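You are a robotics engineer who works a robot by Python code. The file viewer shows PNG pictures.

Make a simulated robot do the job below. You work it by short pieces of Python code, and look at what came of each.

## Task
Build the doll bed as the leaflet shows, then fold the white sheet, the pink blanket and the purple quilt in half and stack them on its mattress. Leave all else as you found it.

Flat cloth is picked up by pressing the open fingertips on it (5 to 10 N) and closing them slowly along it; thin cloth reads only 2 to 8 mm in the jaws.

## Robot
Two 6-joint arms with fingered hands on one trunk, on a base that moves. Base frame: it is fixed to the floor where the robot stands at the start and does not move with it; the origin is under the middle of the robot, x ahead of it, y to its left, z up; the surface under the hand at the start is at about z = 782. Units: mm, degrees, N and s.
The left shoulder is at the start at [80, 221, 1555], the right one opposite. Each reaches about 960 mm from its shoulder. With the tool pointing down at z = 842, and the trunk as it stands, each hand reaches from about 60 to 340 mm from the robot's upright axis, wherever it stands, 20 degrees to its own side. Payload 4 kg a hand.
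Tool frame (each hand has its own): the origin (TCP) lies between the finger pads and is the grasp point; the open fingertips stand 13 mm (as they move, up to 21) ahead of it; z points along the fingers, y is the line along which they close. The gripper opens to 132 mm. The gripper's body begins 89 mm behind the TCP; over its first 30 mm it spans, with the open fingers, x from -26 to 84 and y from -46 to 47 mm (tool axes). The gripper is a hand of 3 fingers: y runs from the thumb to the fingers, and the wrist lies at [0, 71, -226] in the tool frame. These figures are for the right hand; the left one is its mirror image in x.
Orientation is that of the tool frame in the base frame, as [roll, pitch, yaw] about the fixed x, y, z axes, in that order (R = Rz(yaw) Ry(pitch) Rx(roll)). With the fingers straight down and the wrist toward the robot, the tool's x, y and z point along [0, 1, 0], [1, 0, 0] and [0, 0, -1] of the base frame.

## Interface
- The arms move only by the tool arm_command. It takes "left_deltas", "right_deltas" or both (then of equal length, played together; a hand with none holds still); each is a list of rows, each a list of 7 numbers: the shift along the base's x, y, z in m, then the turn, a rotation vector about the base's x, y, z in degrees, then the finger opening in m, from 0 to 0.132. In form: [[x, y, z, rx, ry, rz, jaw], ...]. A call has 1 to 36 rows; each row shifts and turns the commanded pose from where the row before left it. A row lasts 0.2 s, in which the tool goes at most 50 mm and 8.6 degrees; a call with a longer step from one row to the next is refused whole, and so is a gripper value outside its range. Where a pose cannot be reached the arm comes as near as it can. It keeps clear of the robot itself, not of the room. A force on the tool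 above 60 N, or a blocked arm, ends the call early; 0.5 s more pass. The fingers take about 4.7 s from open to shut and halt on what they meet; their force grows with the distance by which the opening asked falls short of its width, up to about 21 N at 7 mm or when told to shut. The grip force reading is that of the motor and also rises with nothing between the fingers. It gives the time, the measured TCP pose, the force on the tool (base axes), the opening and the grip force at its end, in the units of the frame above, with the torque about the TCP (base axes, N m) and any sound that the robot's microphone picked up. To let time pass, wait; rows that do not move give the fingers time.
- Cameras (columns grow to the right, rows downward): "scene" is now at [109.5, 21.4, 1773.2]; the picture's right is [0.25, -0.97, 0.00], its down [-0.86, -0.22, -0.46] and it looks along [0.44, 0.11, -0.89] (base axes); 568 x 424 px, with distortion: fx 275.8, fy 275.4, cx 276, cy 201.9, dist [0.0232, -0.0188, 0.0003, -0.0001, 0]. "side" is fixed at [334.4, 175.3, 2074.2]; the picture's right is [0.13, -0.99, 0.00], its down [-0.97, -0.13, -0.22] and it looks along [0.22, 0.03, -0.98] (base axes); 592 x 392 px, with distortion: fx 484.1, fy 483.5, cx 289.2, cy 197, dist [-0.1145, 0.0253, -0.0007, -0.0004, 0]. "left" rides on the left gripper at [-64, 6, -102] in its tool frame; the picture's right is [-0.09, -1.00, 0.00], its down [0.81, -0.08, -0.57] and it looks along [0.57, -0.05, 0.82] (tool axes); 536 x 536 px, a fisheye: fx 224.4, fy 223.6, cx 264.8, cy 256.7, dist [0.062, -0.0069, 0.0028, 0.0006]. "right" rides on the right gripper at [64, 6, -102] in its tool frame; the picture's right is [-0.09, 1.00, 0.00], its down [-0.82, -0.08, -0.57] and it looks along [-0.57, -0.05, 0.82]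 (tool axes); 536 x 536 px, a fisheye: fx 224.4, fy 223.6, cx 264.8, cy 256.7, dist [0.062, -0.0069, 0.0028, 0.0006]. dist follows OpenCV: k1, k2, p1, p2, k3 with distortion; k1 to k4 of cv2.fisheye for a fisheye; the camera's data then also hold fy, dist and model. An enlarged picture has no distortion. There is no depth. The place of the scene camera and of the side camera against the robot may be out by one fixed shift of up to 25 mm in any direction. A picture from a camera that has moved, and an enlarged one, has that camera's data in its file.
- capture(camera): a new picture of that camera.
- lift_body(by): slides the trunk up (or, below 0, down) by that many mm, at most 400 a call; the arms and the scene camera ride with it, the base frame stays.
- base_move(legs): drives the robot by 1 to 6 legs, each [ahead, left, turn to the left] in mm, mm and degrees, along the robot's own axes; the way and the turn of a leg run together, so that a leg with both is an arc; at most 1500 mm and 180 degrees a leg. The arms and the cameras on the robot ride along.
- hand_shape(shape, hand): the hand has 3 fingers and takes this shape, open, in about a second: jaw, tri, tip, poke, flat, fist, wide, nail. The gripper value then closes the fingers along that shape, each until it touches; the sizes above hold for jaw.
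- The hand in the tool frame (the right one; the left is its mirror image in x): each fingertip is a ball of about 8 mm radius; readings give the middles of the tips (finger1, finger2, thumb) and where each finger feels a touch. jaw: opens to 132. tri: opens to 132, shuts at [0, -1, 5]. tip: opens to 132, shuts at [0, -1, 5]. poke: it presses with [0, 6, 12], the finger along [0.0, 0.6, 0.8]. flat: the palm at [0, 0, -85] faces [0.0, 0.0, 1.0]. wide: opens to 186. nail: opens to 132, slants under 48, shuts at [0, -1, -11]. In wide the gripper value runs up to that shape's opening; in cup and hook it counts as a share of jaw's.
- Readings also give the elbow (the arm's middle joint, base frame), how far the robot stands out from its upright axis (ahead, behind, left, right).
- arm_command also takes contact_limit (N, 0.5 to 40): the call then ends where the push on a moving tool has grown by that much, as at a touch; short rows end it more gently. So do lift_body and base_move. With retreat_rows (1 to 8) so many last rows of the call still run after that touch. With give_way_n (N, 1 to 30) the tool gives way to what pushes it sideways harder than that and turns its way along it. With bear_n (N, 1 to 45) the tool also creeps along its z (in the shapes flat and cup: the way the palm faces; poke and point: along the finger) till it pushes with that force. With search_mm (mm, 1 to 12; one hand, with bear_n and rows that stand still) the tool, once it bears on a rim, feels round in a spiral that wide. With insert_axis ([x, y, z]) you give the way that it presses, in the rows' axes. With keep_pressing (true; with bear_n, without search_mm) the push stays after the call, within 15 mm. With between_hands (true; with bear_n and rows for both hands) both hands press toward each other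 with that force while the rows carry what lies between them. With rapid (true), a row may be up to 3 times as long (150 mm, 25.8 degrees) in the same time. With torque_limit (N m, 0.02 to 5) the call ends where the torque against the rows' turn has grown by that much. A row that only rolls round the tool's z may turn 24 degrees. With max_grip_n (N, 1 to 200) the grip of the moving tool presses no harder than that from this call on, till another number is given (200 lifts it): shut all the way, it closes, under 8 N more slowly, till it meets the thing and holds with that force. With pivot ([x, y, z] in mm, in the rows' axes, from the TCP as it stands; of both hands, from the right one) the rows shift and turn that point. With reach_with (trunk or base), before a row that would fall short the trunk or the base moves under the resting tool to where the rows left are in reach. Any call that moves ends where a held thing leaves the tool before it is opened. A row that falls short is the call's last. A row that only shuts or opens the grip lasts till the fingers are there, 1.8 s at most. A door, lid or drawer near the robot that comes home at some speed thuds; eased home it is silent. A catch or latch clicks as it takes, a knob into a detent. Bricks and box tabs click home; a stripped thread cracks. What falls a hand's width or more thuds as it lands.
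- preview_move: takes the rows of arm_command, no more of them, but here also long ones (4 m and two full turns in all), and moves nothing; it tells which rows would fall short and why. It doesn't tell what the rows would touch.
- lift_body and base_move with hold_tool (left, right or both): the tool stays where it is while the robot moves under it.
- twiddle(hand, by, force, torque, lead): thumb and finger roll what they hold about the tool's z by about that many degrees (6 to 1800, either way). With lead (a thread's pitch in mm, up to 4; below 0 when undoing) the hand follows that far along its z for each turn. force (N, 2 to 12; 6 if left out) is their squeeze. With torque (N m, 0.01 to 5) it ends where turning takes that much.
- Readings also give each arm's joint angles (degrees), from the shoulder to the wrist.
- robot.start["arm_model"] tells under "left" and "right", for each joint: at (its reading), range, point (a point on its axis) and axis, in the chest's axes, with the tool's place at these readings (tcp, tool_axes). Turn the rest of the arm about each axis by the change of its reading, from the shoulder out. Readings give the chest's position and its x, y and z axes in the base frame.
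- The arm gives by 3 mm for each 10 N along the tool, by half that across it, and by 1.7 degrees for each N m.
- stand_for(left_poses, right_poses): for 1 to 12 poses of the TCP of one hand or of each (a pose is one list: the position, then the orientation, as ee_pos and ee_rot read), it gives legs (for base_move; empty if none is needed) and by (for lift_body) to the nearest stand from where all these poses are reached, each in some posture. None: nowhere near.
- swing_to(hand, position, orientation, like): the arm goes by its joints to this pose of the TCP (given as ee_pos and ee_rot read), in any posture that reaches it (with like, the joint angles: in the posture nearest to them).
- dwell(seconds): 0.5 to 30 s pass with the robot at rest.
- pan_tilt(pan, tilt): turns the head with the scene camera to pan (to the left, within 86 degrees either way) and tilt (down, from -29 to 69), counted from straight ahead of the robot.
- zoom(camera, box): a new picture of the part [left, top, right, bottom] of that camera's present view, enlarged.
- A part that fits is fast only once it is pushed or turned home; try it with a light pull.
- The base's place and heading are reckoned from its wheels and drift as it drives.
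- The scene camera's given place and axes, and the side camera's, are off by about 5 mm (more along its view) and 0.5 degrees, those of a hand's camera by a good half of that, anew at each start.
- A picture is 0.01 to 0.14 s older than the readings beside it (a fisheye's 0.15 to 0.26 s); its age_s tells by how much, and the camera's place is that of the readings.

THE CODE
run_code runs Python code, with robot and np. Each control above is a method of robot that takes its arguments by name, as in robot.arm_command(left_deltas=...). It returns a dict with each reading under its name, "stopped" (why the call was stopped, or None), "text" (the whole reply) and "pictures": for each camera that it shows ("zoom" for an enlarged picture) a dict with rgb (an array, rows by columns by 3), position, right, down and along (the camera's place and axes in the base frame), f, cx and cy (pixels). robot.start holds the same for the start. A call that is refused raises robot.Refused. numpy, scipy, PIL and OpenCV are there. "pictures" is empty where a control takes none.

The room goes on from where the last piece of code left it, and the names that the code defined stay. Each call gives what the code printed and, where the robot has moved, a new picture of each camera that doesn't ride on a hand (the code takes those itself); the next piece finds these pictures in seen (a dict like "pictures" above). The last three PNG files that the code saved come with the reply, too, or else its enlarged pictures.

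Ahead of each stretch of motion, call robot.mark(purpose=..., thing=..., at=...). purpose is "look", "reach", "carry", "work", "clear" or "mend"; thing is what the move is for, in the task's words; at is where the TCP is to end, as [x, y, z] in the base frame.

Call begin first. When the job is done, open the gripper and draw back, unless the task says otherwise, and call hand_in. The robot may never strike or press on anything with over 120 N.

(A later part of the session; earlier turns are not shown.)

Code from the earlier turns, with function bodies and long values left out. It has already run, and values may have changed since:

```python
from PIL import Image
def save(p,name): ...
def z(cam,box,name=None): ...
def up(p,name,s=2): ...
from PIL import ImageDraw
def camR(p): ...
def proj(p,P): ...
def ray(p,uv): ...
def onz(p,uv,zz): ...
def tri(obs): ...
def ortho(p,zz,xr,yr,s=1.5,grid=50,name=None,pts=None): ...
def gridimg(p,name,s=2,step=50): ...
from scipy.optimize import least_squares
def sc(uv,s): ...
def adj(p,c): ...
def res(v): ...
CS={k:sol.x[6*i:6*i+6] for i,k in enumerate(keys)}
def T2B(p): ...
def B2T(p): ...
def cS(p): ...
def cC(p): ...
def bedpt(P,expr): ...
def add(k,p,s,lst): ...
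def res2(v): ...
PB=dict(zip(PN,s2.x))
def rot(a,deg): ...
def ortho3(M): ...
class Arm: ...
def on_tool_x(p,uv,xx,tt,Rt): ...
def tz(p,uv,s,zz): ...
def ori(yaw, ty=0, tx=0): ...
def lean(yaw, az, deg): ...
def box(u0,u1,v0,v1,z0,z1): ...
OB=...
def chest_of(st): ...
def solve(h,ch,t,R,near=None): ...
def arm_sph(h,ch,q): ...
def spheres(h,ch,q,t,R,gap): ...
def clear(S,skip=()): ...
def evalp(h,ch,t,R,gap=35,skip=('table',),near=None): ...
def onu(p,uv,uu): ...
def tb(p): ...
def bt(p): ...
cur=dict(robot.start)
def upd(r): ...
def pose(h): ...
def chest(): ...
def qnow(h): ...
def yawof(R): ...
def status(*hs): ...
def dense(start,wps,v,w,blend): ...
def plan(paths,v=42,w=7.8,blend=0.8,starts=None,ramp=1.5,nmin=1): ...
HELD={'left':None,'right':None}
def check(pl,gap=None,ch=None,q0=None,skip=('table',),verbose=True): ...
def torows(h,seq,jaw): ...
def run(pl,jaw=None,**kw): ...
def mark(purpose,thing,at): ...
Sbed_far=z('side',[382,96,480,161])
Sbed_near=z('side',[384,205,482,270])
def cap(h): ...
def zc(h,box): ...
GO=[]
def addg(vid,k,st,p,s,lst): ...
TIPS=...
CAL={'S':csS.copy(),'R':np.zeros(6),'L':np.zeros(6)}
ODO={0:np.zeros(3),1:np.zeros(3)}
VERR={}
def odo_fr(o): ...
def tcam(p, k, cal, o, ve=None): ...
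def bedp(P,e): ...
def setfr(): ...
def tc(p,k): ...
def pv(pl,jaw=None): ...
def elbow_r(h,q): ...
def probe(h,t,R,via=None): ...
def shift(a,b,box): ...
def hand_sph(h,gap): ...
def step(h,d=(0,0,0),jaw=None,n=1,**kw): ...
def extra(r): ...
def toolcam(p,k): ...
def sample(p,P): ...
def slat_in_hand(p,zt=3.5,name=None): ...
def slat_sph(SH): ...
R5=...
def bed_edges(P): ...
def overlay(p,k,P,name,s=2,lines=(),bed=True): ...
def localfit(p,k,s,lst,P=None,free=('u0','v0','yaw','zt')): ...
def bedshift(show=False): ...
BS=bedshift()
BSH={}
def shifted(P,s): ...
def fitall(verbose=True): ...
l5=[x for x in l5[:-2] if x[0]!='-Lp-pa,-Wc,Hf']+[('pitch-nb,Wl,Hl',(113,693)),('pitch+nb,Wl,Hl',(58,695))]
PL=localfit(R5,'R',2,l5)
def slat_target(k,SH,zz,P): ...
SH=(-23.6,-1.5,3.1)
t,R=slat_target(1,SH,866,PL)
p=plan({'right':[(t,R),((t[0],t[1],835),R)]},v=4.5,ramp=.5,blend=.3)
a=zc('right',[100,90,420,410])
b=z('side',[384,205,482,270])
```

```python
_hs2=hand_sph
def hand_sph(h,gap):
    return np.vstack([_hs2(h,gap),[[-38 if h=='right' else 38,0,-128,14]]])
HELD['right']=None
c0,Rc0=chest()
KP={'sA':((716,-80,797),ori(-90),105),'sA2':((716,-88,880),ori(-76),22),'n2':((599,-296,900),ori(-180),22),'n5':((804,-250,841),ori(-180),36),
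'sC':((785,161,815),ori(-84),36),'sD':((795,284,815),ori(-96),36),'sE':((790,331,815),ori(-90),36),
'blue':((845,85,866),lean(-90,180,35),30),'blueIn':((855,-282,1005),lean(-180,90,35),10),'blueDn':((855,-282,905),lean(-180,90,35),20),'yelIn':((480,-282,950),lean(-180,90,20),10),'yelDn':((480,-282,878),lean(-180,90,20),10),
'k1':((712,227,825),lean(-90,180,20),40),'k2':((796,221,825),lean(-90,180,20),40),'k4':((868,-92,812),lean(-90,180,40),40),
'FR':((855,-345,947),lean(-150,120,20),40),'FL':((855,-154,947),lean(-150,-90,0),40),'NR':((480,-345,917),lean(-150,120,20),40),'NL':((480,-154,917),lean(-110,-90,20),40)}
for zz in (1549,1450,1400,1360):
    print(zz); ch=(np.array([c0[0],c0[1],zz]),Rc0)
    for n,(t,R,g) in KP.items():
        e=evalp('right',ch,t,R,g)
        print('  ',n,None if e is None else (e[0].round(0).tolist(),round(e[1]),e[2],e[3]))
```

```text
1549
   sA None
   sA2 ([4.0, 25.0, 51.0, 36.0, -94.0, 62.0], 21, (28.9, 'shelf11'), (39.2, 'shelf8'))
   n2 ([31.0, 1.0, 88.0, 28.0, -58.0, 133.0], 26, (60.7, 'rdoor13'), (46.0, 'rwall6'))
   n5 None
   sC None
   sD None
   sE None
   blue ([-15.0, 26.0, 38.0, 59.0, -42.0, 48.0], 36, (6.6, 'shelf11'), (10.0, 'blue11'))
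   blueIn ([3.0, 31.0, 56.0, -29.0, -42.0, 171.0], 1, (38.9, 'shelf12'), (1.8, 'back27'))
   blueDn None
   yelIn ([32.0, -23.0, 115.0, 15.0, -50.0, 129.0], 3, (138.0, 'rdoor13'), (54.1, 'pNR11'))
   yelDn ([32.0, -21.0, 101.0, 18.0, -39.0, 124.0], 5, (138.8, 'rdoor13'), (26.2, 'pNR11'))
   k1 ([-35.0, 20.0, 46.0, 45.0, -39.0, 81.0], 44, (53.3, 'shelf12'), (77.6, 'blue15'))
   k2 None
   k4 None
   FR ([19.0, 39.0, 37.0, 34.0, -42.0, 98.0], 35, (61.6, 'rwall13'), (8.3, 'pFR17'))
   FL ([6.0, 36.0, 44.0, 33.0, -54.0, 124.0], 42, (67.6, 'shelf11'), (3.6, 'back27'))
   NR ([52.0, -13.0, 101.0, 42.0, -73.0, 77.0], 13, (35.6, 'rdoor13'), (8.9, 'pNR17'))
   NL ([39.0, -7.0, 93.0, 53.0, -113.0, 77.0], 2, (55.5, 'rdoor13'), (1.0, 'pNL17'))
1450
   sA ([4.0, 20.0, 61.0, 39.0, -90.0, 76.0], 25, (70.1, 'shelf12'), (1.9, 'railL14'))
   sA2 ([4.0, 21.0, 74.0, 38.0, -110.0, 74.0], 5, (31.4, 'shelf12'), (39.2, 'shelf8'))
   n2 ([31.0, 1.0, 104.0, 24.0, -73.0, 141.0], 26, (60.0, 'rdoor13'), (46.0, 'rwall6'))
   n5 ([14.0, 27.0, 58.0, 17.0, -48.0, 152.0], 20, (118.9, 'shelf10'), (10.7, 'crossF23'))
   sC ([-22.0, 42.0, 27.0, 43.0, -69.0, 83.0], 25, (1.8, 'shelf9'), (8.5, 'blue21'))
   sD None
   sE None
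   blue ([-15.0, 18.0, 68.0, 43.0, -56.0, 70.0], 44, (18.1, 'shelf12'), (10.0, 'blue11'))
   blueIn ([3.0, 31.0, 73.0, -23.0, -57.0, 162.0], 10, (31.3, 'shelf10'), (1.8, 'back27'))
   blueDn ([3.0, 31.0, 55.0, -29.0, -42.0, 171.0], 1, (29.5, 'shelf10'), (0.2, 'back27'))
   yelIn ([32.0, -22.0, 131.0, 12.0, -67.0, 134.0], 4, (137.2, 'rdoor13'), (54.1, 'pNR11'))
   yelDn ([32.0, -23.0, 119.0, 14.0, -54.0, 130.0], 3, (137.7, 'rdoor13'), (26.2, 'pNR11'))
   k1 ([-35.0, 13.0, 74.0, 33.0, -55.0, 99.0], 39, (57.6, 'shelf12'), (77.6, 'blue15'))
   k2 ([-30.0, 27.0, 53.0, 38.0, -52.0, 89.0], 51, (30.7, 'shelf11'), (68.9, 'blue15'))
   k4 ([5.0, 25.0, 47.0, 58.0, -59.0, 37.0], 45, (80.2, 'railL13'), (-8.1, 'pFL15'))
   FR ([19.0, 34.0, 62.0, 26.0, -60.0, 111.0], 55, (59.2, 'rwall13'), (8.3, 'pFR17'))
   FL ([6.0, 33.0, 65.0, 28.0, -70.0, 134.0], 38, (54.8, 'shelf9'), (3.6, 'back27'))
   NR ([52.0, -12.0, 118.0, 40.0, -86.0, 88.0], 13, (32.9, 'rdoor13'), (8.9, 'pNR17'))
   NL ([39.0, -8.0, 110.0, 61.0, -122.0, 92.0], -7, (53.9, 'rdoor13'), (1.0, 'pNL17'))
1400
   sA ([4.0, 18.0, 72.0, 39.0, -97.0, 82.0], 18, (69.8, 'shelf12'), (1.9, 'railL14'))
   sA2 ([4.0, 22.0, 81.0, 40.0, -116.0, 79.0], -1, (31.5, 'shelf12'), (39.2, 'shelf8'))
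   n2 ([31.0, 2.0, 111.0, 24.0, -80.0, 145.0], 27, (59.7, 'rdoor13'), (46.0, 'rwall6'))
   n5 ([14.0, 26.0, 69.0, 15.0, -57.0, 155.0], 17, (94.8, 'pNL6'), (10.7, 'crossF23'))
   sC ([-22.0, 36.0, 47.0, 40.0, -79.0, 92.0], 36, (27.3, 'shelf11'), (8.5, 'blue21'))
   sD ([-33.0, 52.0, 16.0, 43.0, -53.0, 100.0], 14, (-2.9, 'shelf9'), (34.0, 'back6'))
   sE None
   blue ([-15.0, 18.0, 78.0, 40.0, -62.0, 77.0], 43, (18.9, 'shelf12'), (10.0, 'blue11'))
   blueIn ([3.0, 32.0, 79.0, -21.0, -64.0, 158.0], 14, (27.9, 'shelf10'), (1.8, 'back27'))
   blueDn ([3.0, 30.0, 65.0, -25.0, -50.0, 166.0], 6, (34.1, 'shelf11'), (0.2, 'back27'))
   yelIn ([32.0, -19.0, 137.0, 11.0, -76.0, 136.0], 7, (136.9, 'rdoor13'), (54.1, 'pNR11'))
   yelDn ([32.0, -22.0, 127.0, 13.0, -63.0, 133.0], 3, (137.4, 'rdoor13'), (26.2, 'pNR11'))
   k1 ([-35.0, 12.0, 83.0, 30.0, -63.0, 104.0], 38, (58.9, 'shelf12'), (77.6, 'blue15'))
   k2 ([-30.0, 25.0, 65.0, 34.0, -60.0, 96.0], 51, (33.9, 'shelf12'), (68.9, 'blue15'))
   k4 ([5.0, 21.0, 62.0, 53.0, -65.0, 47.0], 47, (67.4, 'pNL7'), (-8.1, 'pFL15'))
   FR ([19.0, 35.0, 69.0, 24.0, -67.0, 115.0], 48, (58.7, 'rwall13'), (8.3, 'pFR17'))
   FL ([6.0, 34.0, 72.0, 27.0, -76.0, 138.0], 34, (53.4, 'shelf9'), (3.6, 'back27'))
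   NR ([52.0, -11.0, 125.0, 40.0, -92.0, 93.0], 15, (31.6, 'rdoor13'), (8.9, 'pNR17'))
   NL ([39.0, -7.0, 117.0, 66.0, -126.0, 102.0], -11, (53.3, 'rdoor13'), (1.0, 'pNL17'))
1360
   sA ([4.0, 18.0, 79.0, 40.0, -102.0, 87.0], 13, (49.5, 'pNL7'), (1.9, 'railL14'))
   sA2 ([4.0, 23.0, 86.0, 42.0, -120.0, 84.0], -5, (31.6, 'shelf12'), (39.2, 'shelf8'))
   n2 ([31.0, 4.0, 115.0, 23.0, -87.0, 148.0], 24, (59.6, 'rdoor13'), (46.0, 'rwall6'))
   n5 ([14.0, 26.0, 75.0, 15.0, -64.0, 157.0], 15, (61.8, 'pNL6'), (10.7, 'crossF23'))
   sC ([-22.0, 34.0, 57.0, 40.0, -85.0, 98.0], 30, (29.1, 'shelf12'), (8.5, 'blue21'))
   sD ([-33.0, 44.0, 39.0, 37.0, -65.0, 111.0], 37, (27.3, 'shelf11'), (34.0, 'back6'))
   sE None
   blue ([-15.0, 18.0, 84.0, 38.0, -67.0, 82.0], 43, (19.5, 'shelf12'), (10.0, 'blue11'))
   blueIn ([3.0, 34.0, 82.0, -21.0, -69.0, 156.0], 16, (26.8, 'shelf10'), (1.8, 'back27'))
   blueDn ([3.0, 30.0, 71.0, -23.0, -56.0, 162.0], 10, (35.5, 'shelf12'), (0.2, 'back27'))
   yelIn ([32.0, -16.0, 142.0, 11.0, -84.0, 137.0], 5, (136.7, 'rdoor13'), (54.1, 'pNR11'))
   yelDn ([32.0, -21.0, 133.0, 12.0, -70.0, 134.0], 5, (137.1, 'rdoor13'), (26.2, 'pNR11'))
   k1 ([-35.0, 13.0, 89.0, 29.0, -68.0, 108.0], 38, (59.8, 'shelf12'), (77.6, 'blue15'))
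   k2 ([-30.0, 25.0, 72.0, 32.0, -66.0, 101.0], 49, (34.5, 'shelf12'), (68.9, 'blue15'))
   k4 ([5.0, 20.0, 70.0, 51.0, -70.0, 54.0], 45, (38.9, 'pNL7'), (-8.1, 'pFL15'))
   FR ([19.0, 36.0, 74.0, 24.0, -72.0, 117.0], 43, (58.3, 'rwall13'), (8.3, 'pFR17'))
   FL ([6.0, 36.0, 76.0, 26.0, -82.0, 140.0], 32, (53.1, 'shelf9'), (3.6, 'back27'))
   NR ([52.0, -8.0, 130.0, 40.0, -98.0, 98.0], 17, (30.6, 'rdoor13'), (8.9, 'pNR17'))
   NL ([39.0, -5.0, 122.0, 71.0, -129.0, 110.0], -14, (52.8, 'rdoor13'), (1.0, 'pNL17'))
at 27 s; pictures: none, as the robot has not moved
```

```python
def updbed(P):
    b=lambda a0,a1,b0,b1,h0,h1: box(P['u0']+a0,P['u0']+a1,P['v0']+b0,P['v0']+b1,784+h0,784+h1)
    OB.update(pNL=b(-202,-173,79,104,0,116),pNR=b(-202,-173,-104,-79,0,116),pFL=b(173,202,79,104,0,146),pFR=b(173,202,-104,-79,0,146),railL=b(-173,173,88,96.3,25,67.5),railR=b(-173,173,-96.3,-88,25,67.5),crossN=b(-196,-178,-79,79,24,43),crossF=b(178,196,-79,79,24,43))
updbed(shifted(PB,BS))
ch1=(np.array([c0[0],c0[1],1335.]),Rc0)
for t,R in [((770,331,812),ori(-90)),((775,284,812),ori(-96)),((804,-207,841),ori(-180)),((716,-80,797),ori(-90))]: print(evalp('right',ch1,t,R,36))
t0,R0_=pose('right')
hp=((705,-80,872),lean(-90,180,16))
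p=plan({'right':[(t0+[2,0,45],R0_),((600,-200,915),lean(-150,180,5)),((665,-120,905),lean(-105,180,14)),hp]}); check(p,gap=80)
for zz in (1549,1440,1335):
    ch=(np.array([c0[0],c0[1],zz]),Rc0); print(evalp('right',ch,*hp,105),evalp('left',ch,*pose('left'),132))
if pv(p):
    mark('clear','first slat',t0+[0,0,45]); step('right',jaw=34)
    mark('reach','second slat',(716,-80,797)); n=len(p['right'])
    run(p,jaw={'right':[34,40]+[105]*(n-2)}); status('right')
    r=upd(robot.lift_body(by=-214,hold_tool='both')); print(extra(r),cur['chest position']); status('right','left')
    R6=cap('right'); up(R6,'z1.png')
```

```text
(array([-37.32612887,  44.9340062 ,  41.34545534,  36.62629337,
       -68.04657184, 112.04928544]), 39.34545533622885, (32.8, 'shelf12'), (58.0, 'back6'))
(array([-33.64244352,  38.50068176,  53.03196167,  34.80552752,
       -70.95835127, 117.32860077]), 44.0416487268419, (33.2, 'shelf12'), (54.0, 'back6'))
(array([  9.38654994,  24.16017066,  81.83650605,  11.06953444,
       -67.59766899, 163.12465682]), 8.875343181242982, (35.7, 'pNL6'), (10.5, 'crossF23'))
(array([   3.71286324,   18.44514101,   83.02548818,   40.88608983,
       -105.57360282,   89.49617436]), 9.426397177238044, (32.1, 'pNL7'), (11.0, 'railL15'))
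right 14 rows; joint margin (17, 1, 1) arm (43.6, 'shelf12', 13) hand (15.6, 'crossN17', 0) held (999,) dq 7 q end [  6.   9.  71.  43. -79.  64.]
  arm to arm (228, 1, 5, 4)
(array([  5.55062   ,   8.80453444,  71.37309606,  43.19200413,
       -78.88704097,  63.59540114]), 34.30453443838827, (43.6, 'shelf12'), (9.6, 'railL17')) (array([ 51.68492079, -16.09804023, 107.154748  ,  41.28241128,
       -63.44317204, 111.30881116]), 9.401959765586021, (148.4, 'lwall12'), (121.4, 'lwall6'))
(array([  5.52045259,   6.76125063,  92.30706423,  42.25091551,
       -92.80404   ,  76.43579698]), 22.19596000029388, (44.8, 'shelf12'), (9.6, 'railL17')) (array([ 51.68138648, -14.87408214, 124.43335937,  37.13428552,
       -77.8374082 , 123.67772209]), 10.625917858505428, (145.8, 'lwall12'), (121.4, 'lwall6'))
(array([   5.49141429,    9.89936828,  106.20287535,   44.1108396 ,
       -105.2515235 ,   88.2358697 ]), 9.748476502389494, (46.4, 'pNL7'), (9.6, 'railL17')) (array([ 51.67798859,  -7.66218344, 137.1657984 ,  36.26094453,
       -93.88566717, 135.58955849]), 9.834201599002625, (143.1, 'table6'), (121.4, 'lwall6'))
["right joints allow a turn about the tool's z of: [80.0, -250.0]", 'stops so far: 1']
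t 32.2 stopped None
right [704.9 -79.3 871.7] yaw -90.1 zax [ 0.277 -0.005 -0.961] F [ 0.4 -0.   1. ] gap 104.5 grip 0.0 q [  6.   8.  73.  43. -79.  64.]
[] [158.9, 190.7, 1337.3]
t 35.7 stopped None
right [705.  -79.3 873. ] yaw -90.2 zax [ 0.277 -0.006 -0.961] F [0.6 0.4 0.3] gap 104.5 grip 0.2 q [   6.    9.  107.   44. -105.   88.]
left [578.5 571.6 936.5] yaw 167.5 zax [ 0.161  0.058 -0.985] F [-0.  -0.1  0.5] gap 131.8 grip 0.1 q [ 52.  -8. 138.  37. -94. 135.]
at 36 s; pictures: scene, side, z1.png
```

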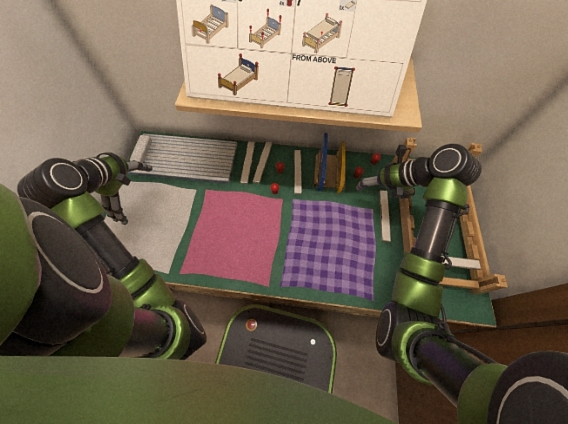

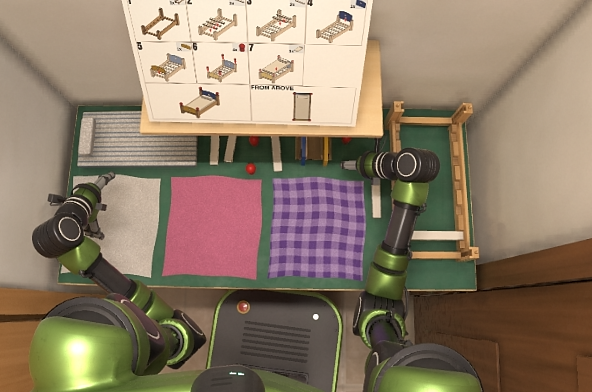

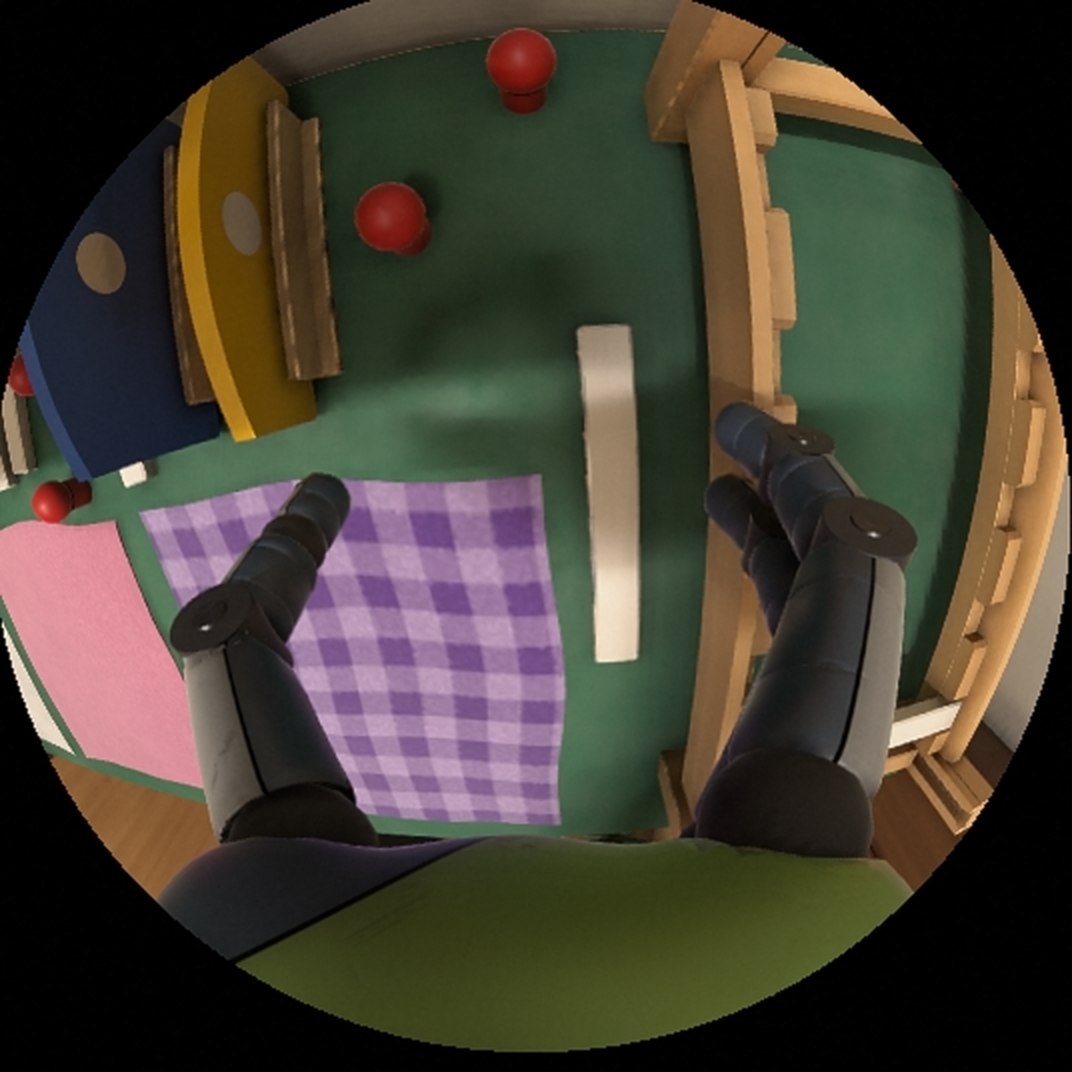

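```python
q=toolcam(R6,'R')
def onx(q,uv,xx): d=ray(q,uv); return q['position']+d*(xx-q['position'][0])/d[0]
for n,uv,xx in [('f dist',(802,440),21),('f mid',(870,527),23),('f mid out',(917,540),20),('t mid',(210,620),12),('t mid out',(170,640),9)]: print(n,onx(q,sc(uv,2),xx).round(1))
R6a=zc('right',[270,50,420,230]); up(R6a,'z1.png')
R6b=zc('right',[60,40,290,250]); up(R6b,'z2.png')
ortho(tc(zc('right',[200,130,380,350]),'R'),794,(570,780),(-170,-50),4,grid=10,name='z3.png');
```

```text
f dist [ 21.   63.8 -19.9]
f mid [ 23.   57.6 -55. ]
f mid out [ 20.   68.9 -56.4]
t mid [ 12.  -61.6 -55.9]
t mid out [  9.  -73.5 -59.1]
at 36 s; pictures: z1.png, z2.png, z3.png
```

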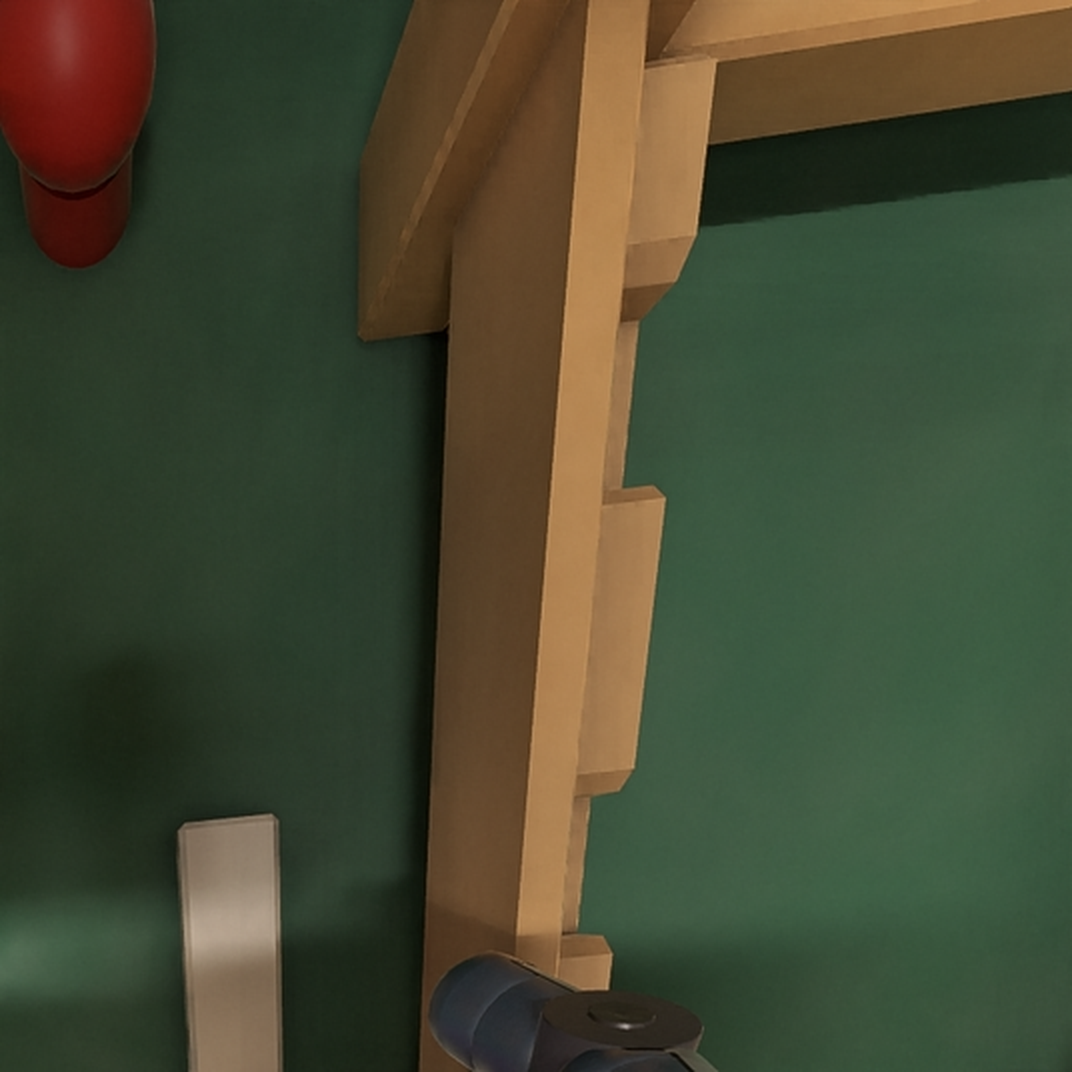

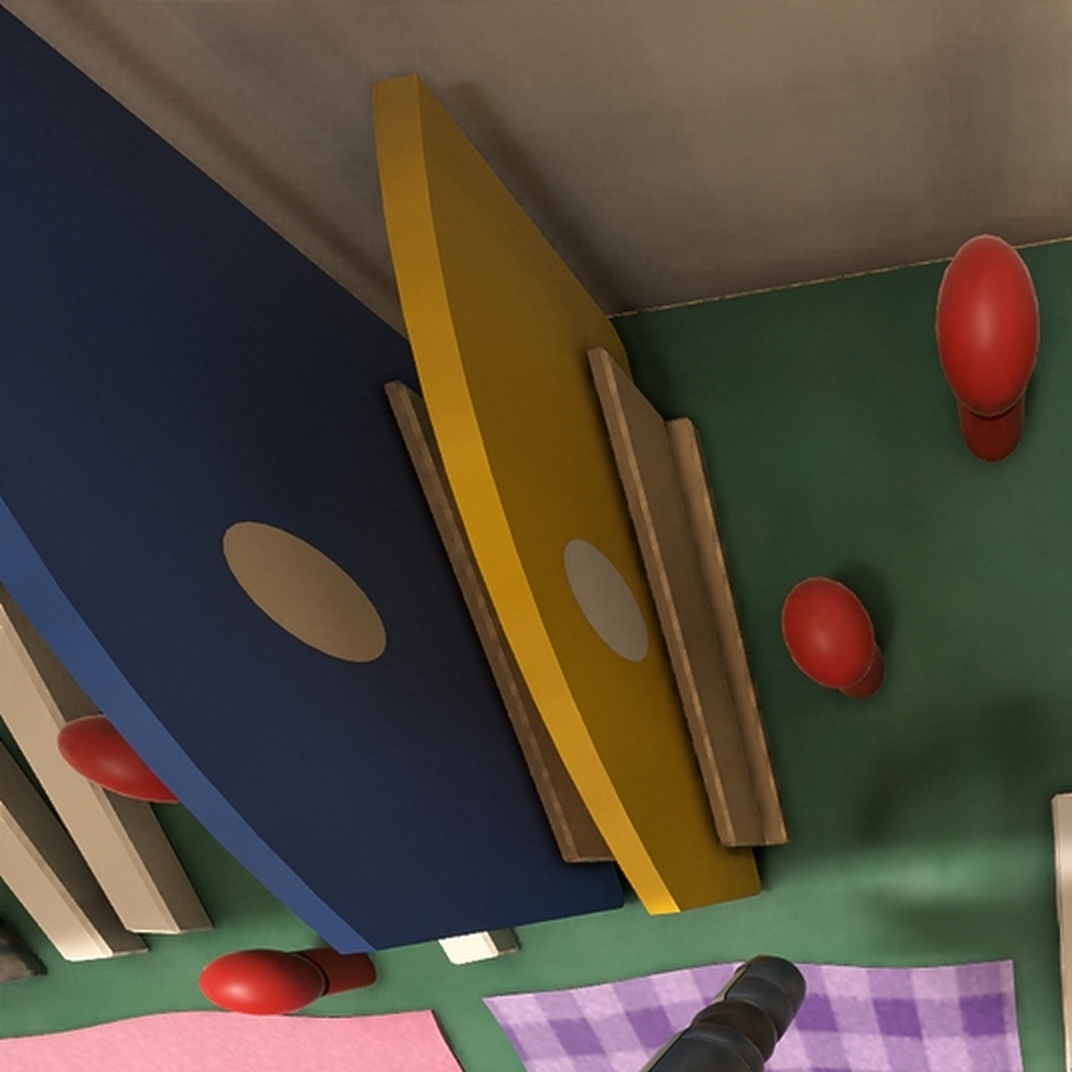

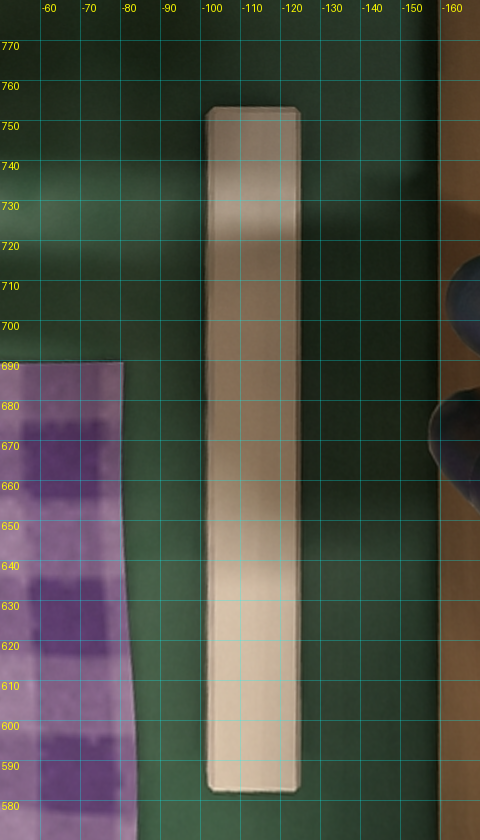

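```python
BS=bedshift() 
l6=[('2*pitch+nt,Wl,Hb',(696,236)),('2*pitch+nb,Wl,Hl',(639,320)),('2*pitch-nt,Wl,Hb',(665,498)),('pitch+nt,Wl,Hb',(634,769)),('pitch+nb,Wl,Hl',(590,796)),('pitch-nt,Wl,Hb',(612,953)),('Lp-pa+.5,103,0',(362,338))]
addg('r6','R',1,R6a,2,l6); BSH['r6']=BS; fitall(); setfr(); P6=localfit(R6a,'R',2,l6,P=shifted(PB,BS),free=('u0','v0','zt'))
q=tc(R6a,'R'); print([onz(q,sc(uv,2),793.5).round(1) for uv in [(178,828),(279,821)]]); status('right')
def hand_sph(h,gap):
    sx=1 if h=='right' else -1; S=[]
    for yy in (-24,0,24):
        for zz in (-108,-128): S.append([0,yy,zz,27 if yy==0 else 23])
    S+= [[sx*66,6,-104,20],[sx*42,6,-112,10]]
    wt=np.array([0,70.7,-225.6]); fa=np.array([0,-.639,.769])
    for d in (35,70,100): S.append([*(wt+fa*d),38])
    t=gap/2+8; T=[8,18,27.5,60,74,102]; mid=np.interp(t,T,[42,45.5,49.5,60,57,72]); dis=np.interp(t,T,[22,30,38.5,65,68,90]); zd=np.interp(t,T,[-14,-15,-16,-20,-21,-28]); zm=np.interp(t,T,[-48,-49,-50,-55,-51,-56])
    for xx,sg in ((12,1),(-12,1),(0,-1)):
        S+=[[xx,sg*t,4.5,8],[xx,sg*(t+dis)/2,(zd+4.5)/2,8.5],[xx,sg*dis,zd,10],[xx,sg*(dis+mid)/2,(zm+zd)/2,13],[xx,sg*mid,zm,12.5],[xx,sg*(mid+27)/2,(zm-92)/2,12]]
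    S.append([-38*sx,0,-128,14])
    return np.array(S,float)
updbed(shifted(PB,BS))
for t,R,g in [((716,-70,797),ori(-90),120),((716,-70,797),ori(-90),104),((716,-76,797),ori(-86),80),((716,-80,797),ori(-80),55),((716,-85,797),ori(-75),22)]: print(evalp('right',chest(),t,R,g))
```

```text
bed shift [ 2.72 -0.26  0.04] {'FL': ([2.66, -0.13], 0.96), 'FR': ([2.78, -0.16], 0.98), 'NL': ([-0.19, 10.27], 0.1), 'NR': ([2.4, -0.52], 0.67)}
{'u0': 665.81, 'v0': -248.53, 'yaw': 0.1, 'zt': 784.54, 'Lp': 186.76, 'Wp': 95.24, 'Hf': 104.22, 'Hh': 134.6, 'hp': 10.72, 'pa': 14.11, 'Wc': 78.76, 'Wr': 88.68, 'Wro': 95.91, 'Hr': 66.87, 'Hl': 44.17, 'Hb': 55.43, 'Wl': 72.71, 'pitch': 68.29, 'nt': 15.18, 'nb': 12.16, 'Hc': 42.61, 'ca': 8.73, 'Wb': 85.59, 'gt': 8.47, 'gb': 5.91, 'ch': 5.71, 'Wg': 85.84}
{'S': [-3.46, -16.35, -1.06, -0.02, -0.05, 0.08], 'R': [0.54, 1.04, -0.1, 0.12, 0.03, 0.07], 'L': [-0.0, -0.0, 0.0, -0.0, 0.0, -0.0]} {0: [0.0, 0.0, 0.0], 1: [1.15, 0.19, 0.05]}
{'r0': [0.01, -0.0, -0.21, 0.06, 0.0, -0.01], 'r2': [-0.36, -0.19, -0.03, -0.05, -0.01, 0.03], 'r5': [0.11, 0.17, 2.39, 0.13, 0.02, -0.04], 'r6': [0.2, 0.02, -0.74, 0.0, 0.02, 0.01]}
rms 0.52 [('S', 'Lp-ca,-Wc,Hc', [1.8, 0.1]), ('r0', '-Lp+pa,Wro,Hr', [-1.7, 0.6]), ('r0', '-pitch+nt,-Wl,Hb', [1.7, 0.5]), ('r0', '-nb,-Wl,Hl', [-1.6, -0.4])]
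tips [ 3.4 -2.6 -1.   0.5 -4.8  2.9]
{'u0': 668.3, 'v0': -248.69, 'zt': 785.47} [-0.6, 0.1, 1.0, -0.2, -0.2, -0.3, -0.4, 0.0, 1.2, 0.3, -0.1, -0.1, -0.2, 0.2]
[array([ 753.1, -102.4,  793.5]), array([ 752.3, -125.6,  793.5])]
t 35.7 stopped None
right [706.  -79.7 873. ] yaw -90.2 zax [ 0.277 -0.006 -0.961] F [0.6 0.4 0.3] gap 104.5 grip 0.2 q [   6.    9.  107.   44. -105.   88.]
(array([   2.6453001 ,   17.9675204 ,   83.33928566,   40.89926476,
       -104.75376382,   90.18515768]), 10.246236183845383, (35.4, 'pNL7'), (5.8, 'railL13'))
(array([   2.6453001 ,   17.9675204 ,   83.33928566,   40.89926476,
       -104.75376382,   90.18515768]), 10.246236183845383, (35.4, 'pNL7'), (7.0, 'railL14'))
(array([   3.21072229,   18.90676087,   81.97625868,   40.727244  ,
       -107.36533948,   86.37291354]), 7.6346605241843974, (35.0, 'pNL6'), (7.1, 'railL20'))
(array([   3.41066985,   20.16968496,   80.11870914,   40.13225109,
       -110.87271511,   81.06196705]), 4.1272848896846455, (34.4, 'pNL6'), (6.6, 'railL21'))
(array([   3.69328309,   21.25280259,   78.50431888,   39.27474456,
       -113.79305189,   76.37395989]), 1.2069481091955652, (34.3, 'pNL6'), (7.5, 'railL21'))
at 36 s; pictures: 105_zoom.png, 106_zoom.png
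```

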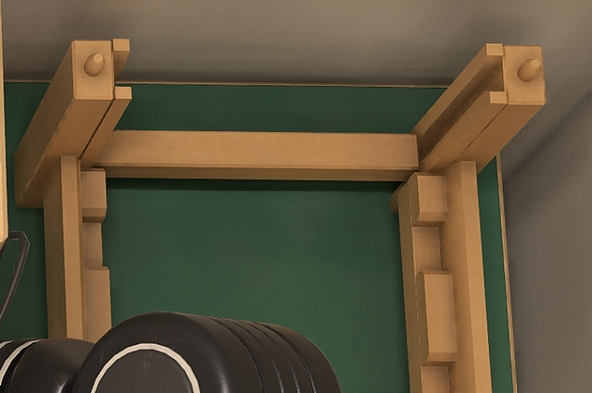

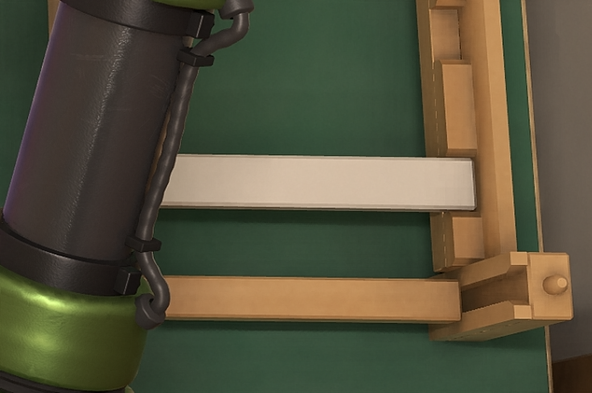

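```python
p=plan({'right':[((711,-69.5,850),lean(-90,180,9)),((714,-69.5,804),ori(-90))]},v=25,w=5); check(p,gap=120)
if pv(p):
    run(p,jaw={'right':120}); status('right')
    run(plan({'right':[((714,-69.5,792),ori(-90))]},v=2.5,ramp=.5),contact_limit=3); status('right'); print(cur['right_fingertips'])
    up(cap('right'),'z1.png')
```

```text
right 5 rows; joint margin (9, 1, 4) arm (32.2, 'shelf12', 1) hand (3.7, 'railL17', 0) held (999,) dq 6 q end [   3.   18.   85.   41. -106.   91.]
  arm to arm (297, 0, 5, 4)
["right joints allow a turn about the tool's z of: [80.0, -10.0]", 'stops so far: 1']
t 37.3 stopped None
right [714.1 -69.4 803.1] yaw -89.7 zax [-0.002  0.003 -1.   ] F [0.1 0.3 0.1] gap 120.3 grip 0.1 q [   3.   17.   86.   41. -106.   91.]
["right joints allow a turn about the tool's z of: [80.0, -10.0]", 'stops so far: 1', "stopped in row 5 (right hand): the force on the tool changed by as much as was asked; the commanded pose now lies on the row's line, as far along as the tool got"]
t 39.0 stopped stopped in row 5 (right hand): the force on the tool changed by as much as was asked; the commanded pose now lies on the row's line, as far along as the tool got
right [714.3 -69.5 795.2] yaw -89.7 zax [-0.002  0.002 -1.   ] F [0.2 0.3 0.5] gap 120.0 grip 0.1 q [   3.   17.   84.   41. -105.   90.]
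[[11.8, 68.2, 5.3], [-11.6, 68.2, 4.8], [-0.2, -69.4, 4.2]]
at 39 s; pictures: scene, side, z1.png
```

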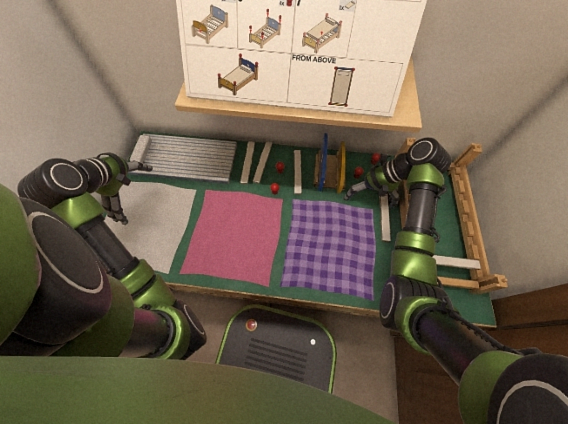

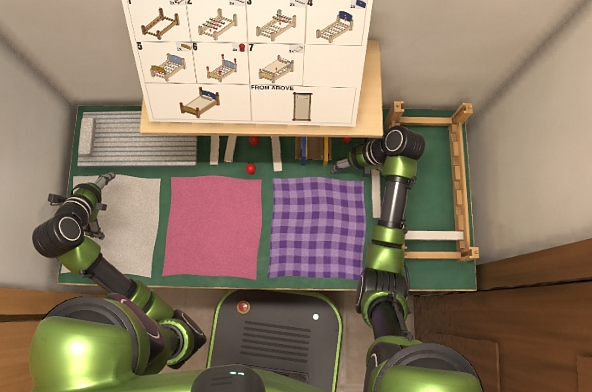

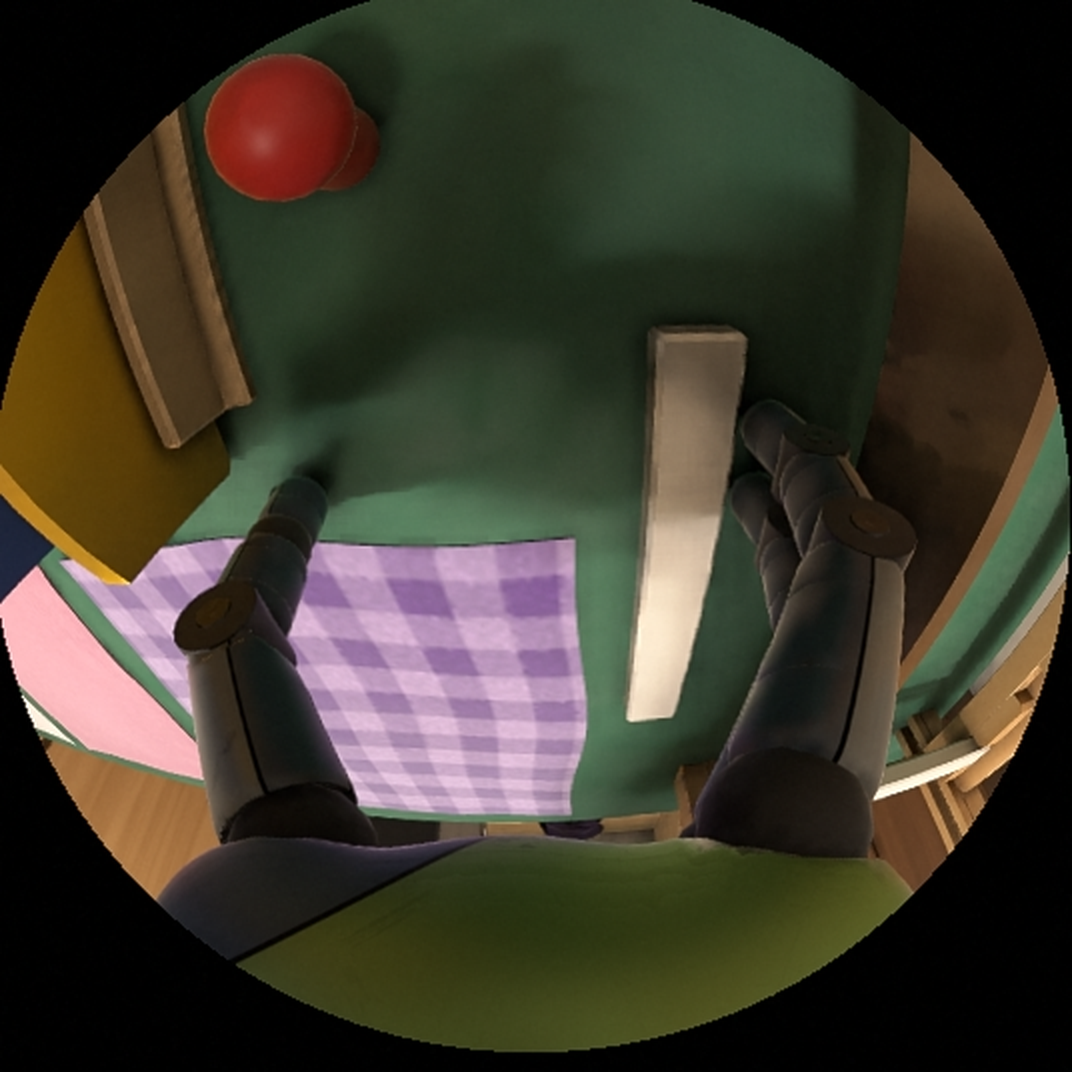

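```python
t0,R0_=pose('right'); seq=[];js=[]
for i in range(21):
    g=max(120-5.5*(i+1),8); gl=max(120-5.5*(i-1),22)
    vv=np.interp(gl,[22,55,80,104,120],[-87,-81,-75.5,-70,-69.5]); yw=np.interp(gl,[22,55,80,104],[-79,-82.5,-86.5,-89.7])
    seq.append((np.array([714.3,vv,t0[2]+0.9]),ori(yw))); js.append(g)
p={'right':seq}; check(p,gap=22)
r=run(p,jaw={'right':js}); status('right'); print(cur['right_fingertips'])
a=zc('right',[100,90,420,410]); up(a,'z2.png'); SH=slat_in_hand(a,zt=3,name='z1.png')
```

```text
right 21 rows; joint margin (3, 18, 4) arm (32.7, 'pNL6', 19) hand (5.6, 'railL21', 19) held (999,) dq 1 q end [   4.   20.   80.   40. -112.   80.]
  arm to arm (308, 0, 5, 4)
["right joints allow a turn about the tool's z of: [90.0, -10.0]", 'stops so far: 1', 'stopped in row 10 (right hand): the held thing left the tool; the commanded pose is now the measured one']
t 41.7 stopped stopped in row 10 (right hand): the held thing left the tool; the commanded pose is now the measured one
right [714.1 -76.  796.6] yaw -86.5 zax [-0.004  0.002 -1.   ] F [0.4 0.8 2.2] gap 62.3 grip 0.1 q [   4.   18.   83.   41. -108.   87.]
[[11.3, 38.7, 5.2], [-13.2, 39.7, 4.7], [0.1, -40.1, 4.4]]
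ends -150.0 149.8 len 299.8 width 59.8 centre -0.1 -3.3 angle 1.7
at 42 s; pictures: scene, side, z2.png, z1.png
```

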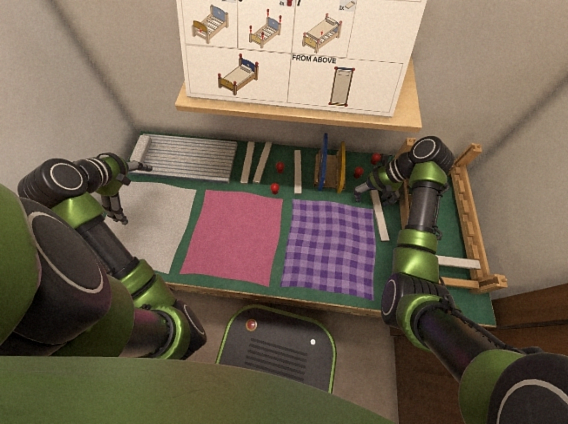

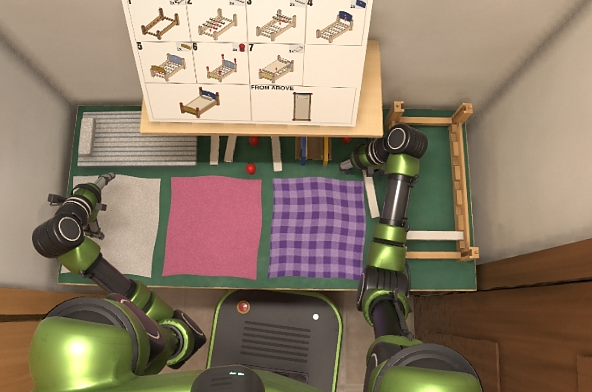

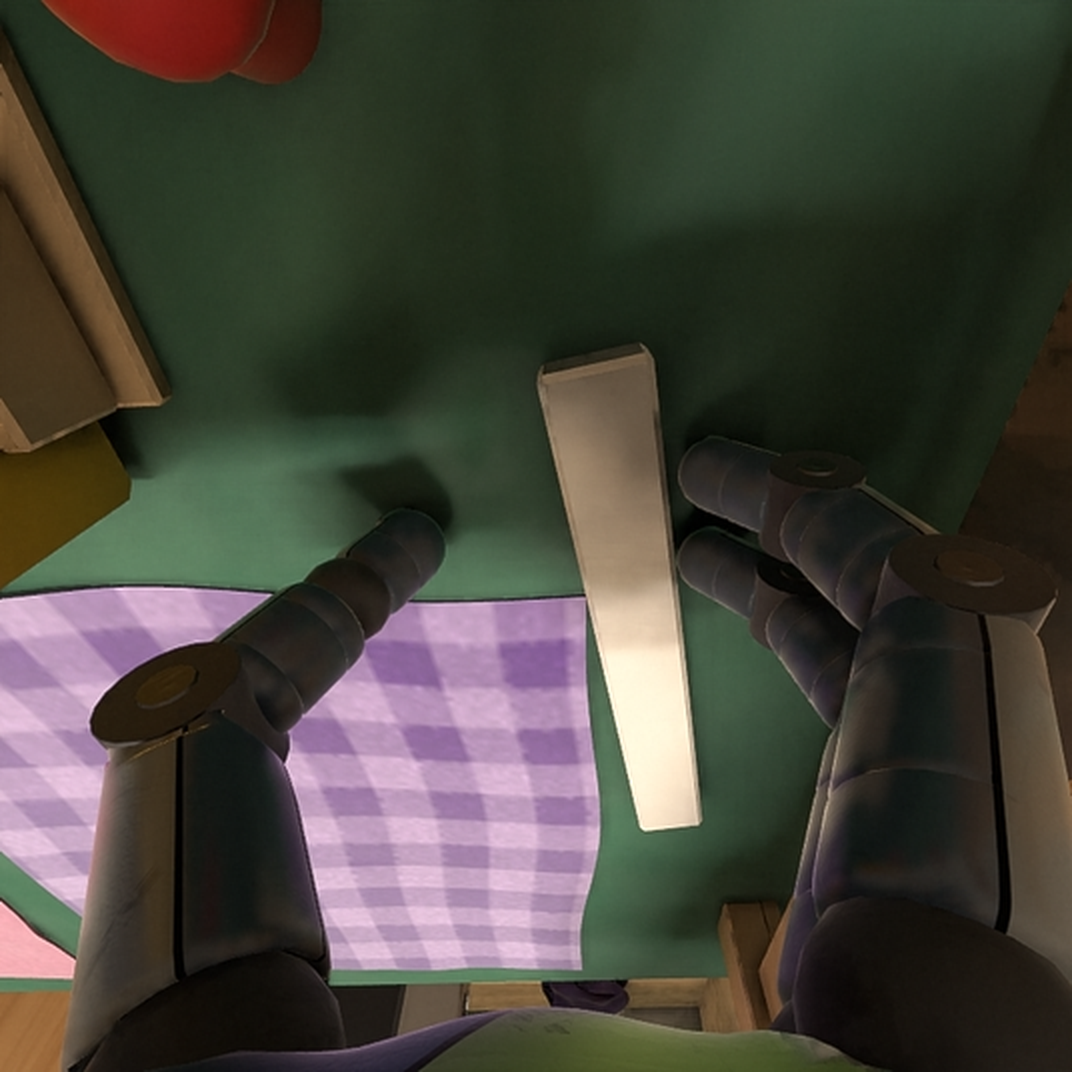

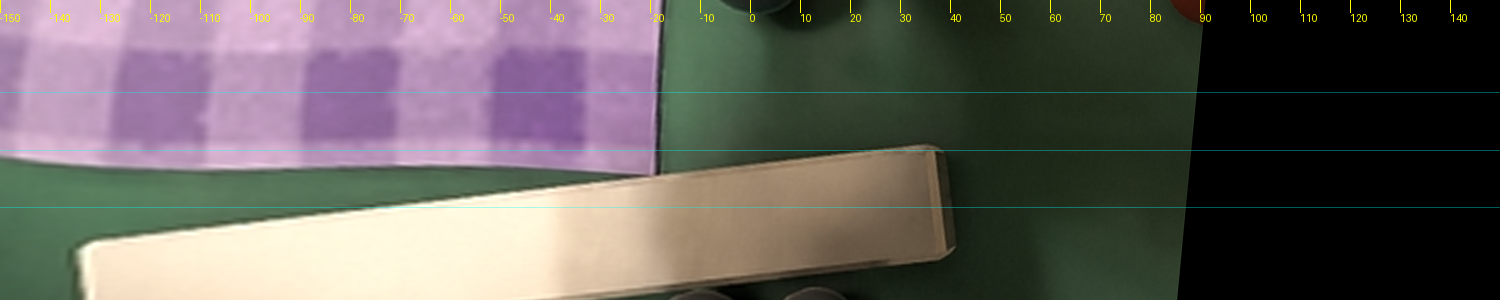

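```python
t0,R0_=pose('right'); seq=[];js=[]
for i in range(11):
    g=max(62-5.5*(i+1),8); gl=max(62-5.5*i,22)
    vv=np.interp(gl,[22,40,62],[-88,-83.5,-78]); yw=np.interp(gl,[22,40,62],[-79.8,-81,-85])
    seq.append((np.array([714.5,vv,t0[2]+0.8]),ori(yw))); js.append(g)
r=run({'right':seq},jaw={'right':js}); status('right'); print(cur['right_fingertips'])
a=zc('right',[100,90,420,410]); up(a,'z2.png'); SH=slat_in_hand(a,zt=3,name='z1.png')
```

```text
["right joints allow a turn about the tool's z of: [90.0, 0.0]", 'stops so far: 1']
t 44.3 stopped None
right [714.7 -88.8 797.3] yaw -79.9 zax [-0.     0.002 -1.   ] F [-0.  -0.2 -0.1] gap 19.8 grip 14.2 q [   5.   20.   81.   40. -112.   80.]
[[12.6, 17.8, 5.7], [-13.0, 18.8, 5.1], [0.0, -16.9, 2.6]]
ends -134.6 36.0 len 170.6 width 22.6 centre -49.3 0.1 angle -0.58
at 44 s; pictures: scene, side, z2.png, z1.png
```

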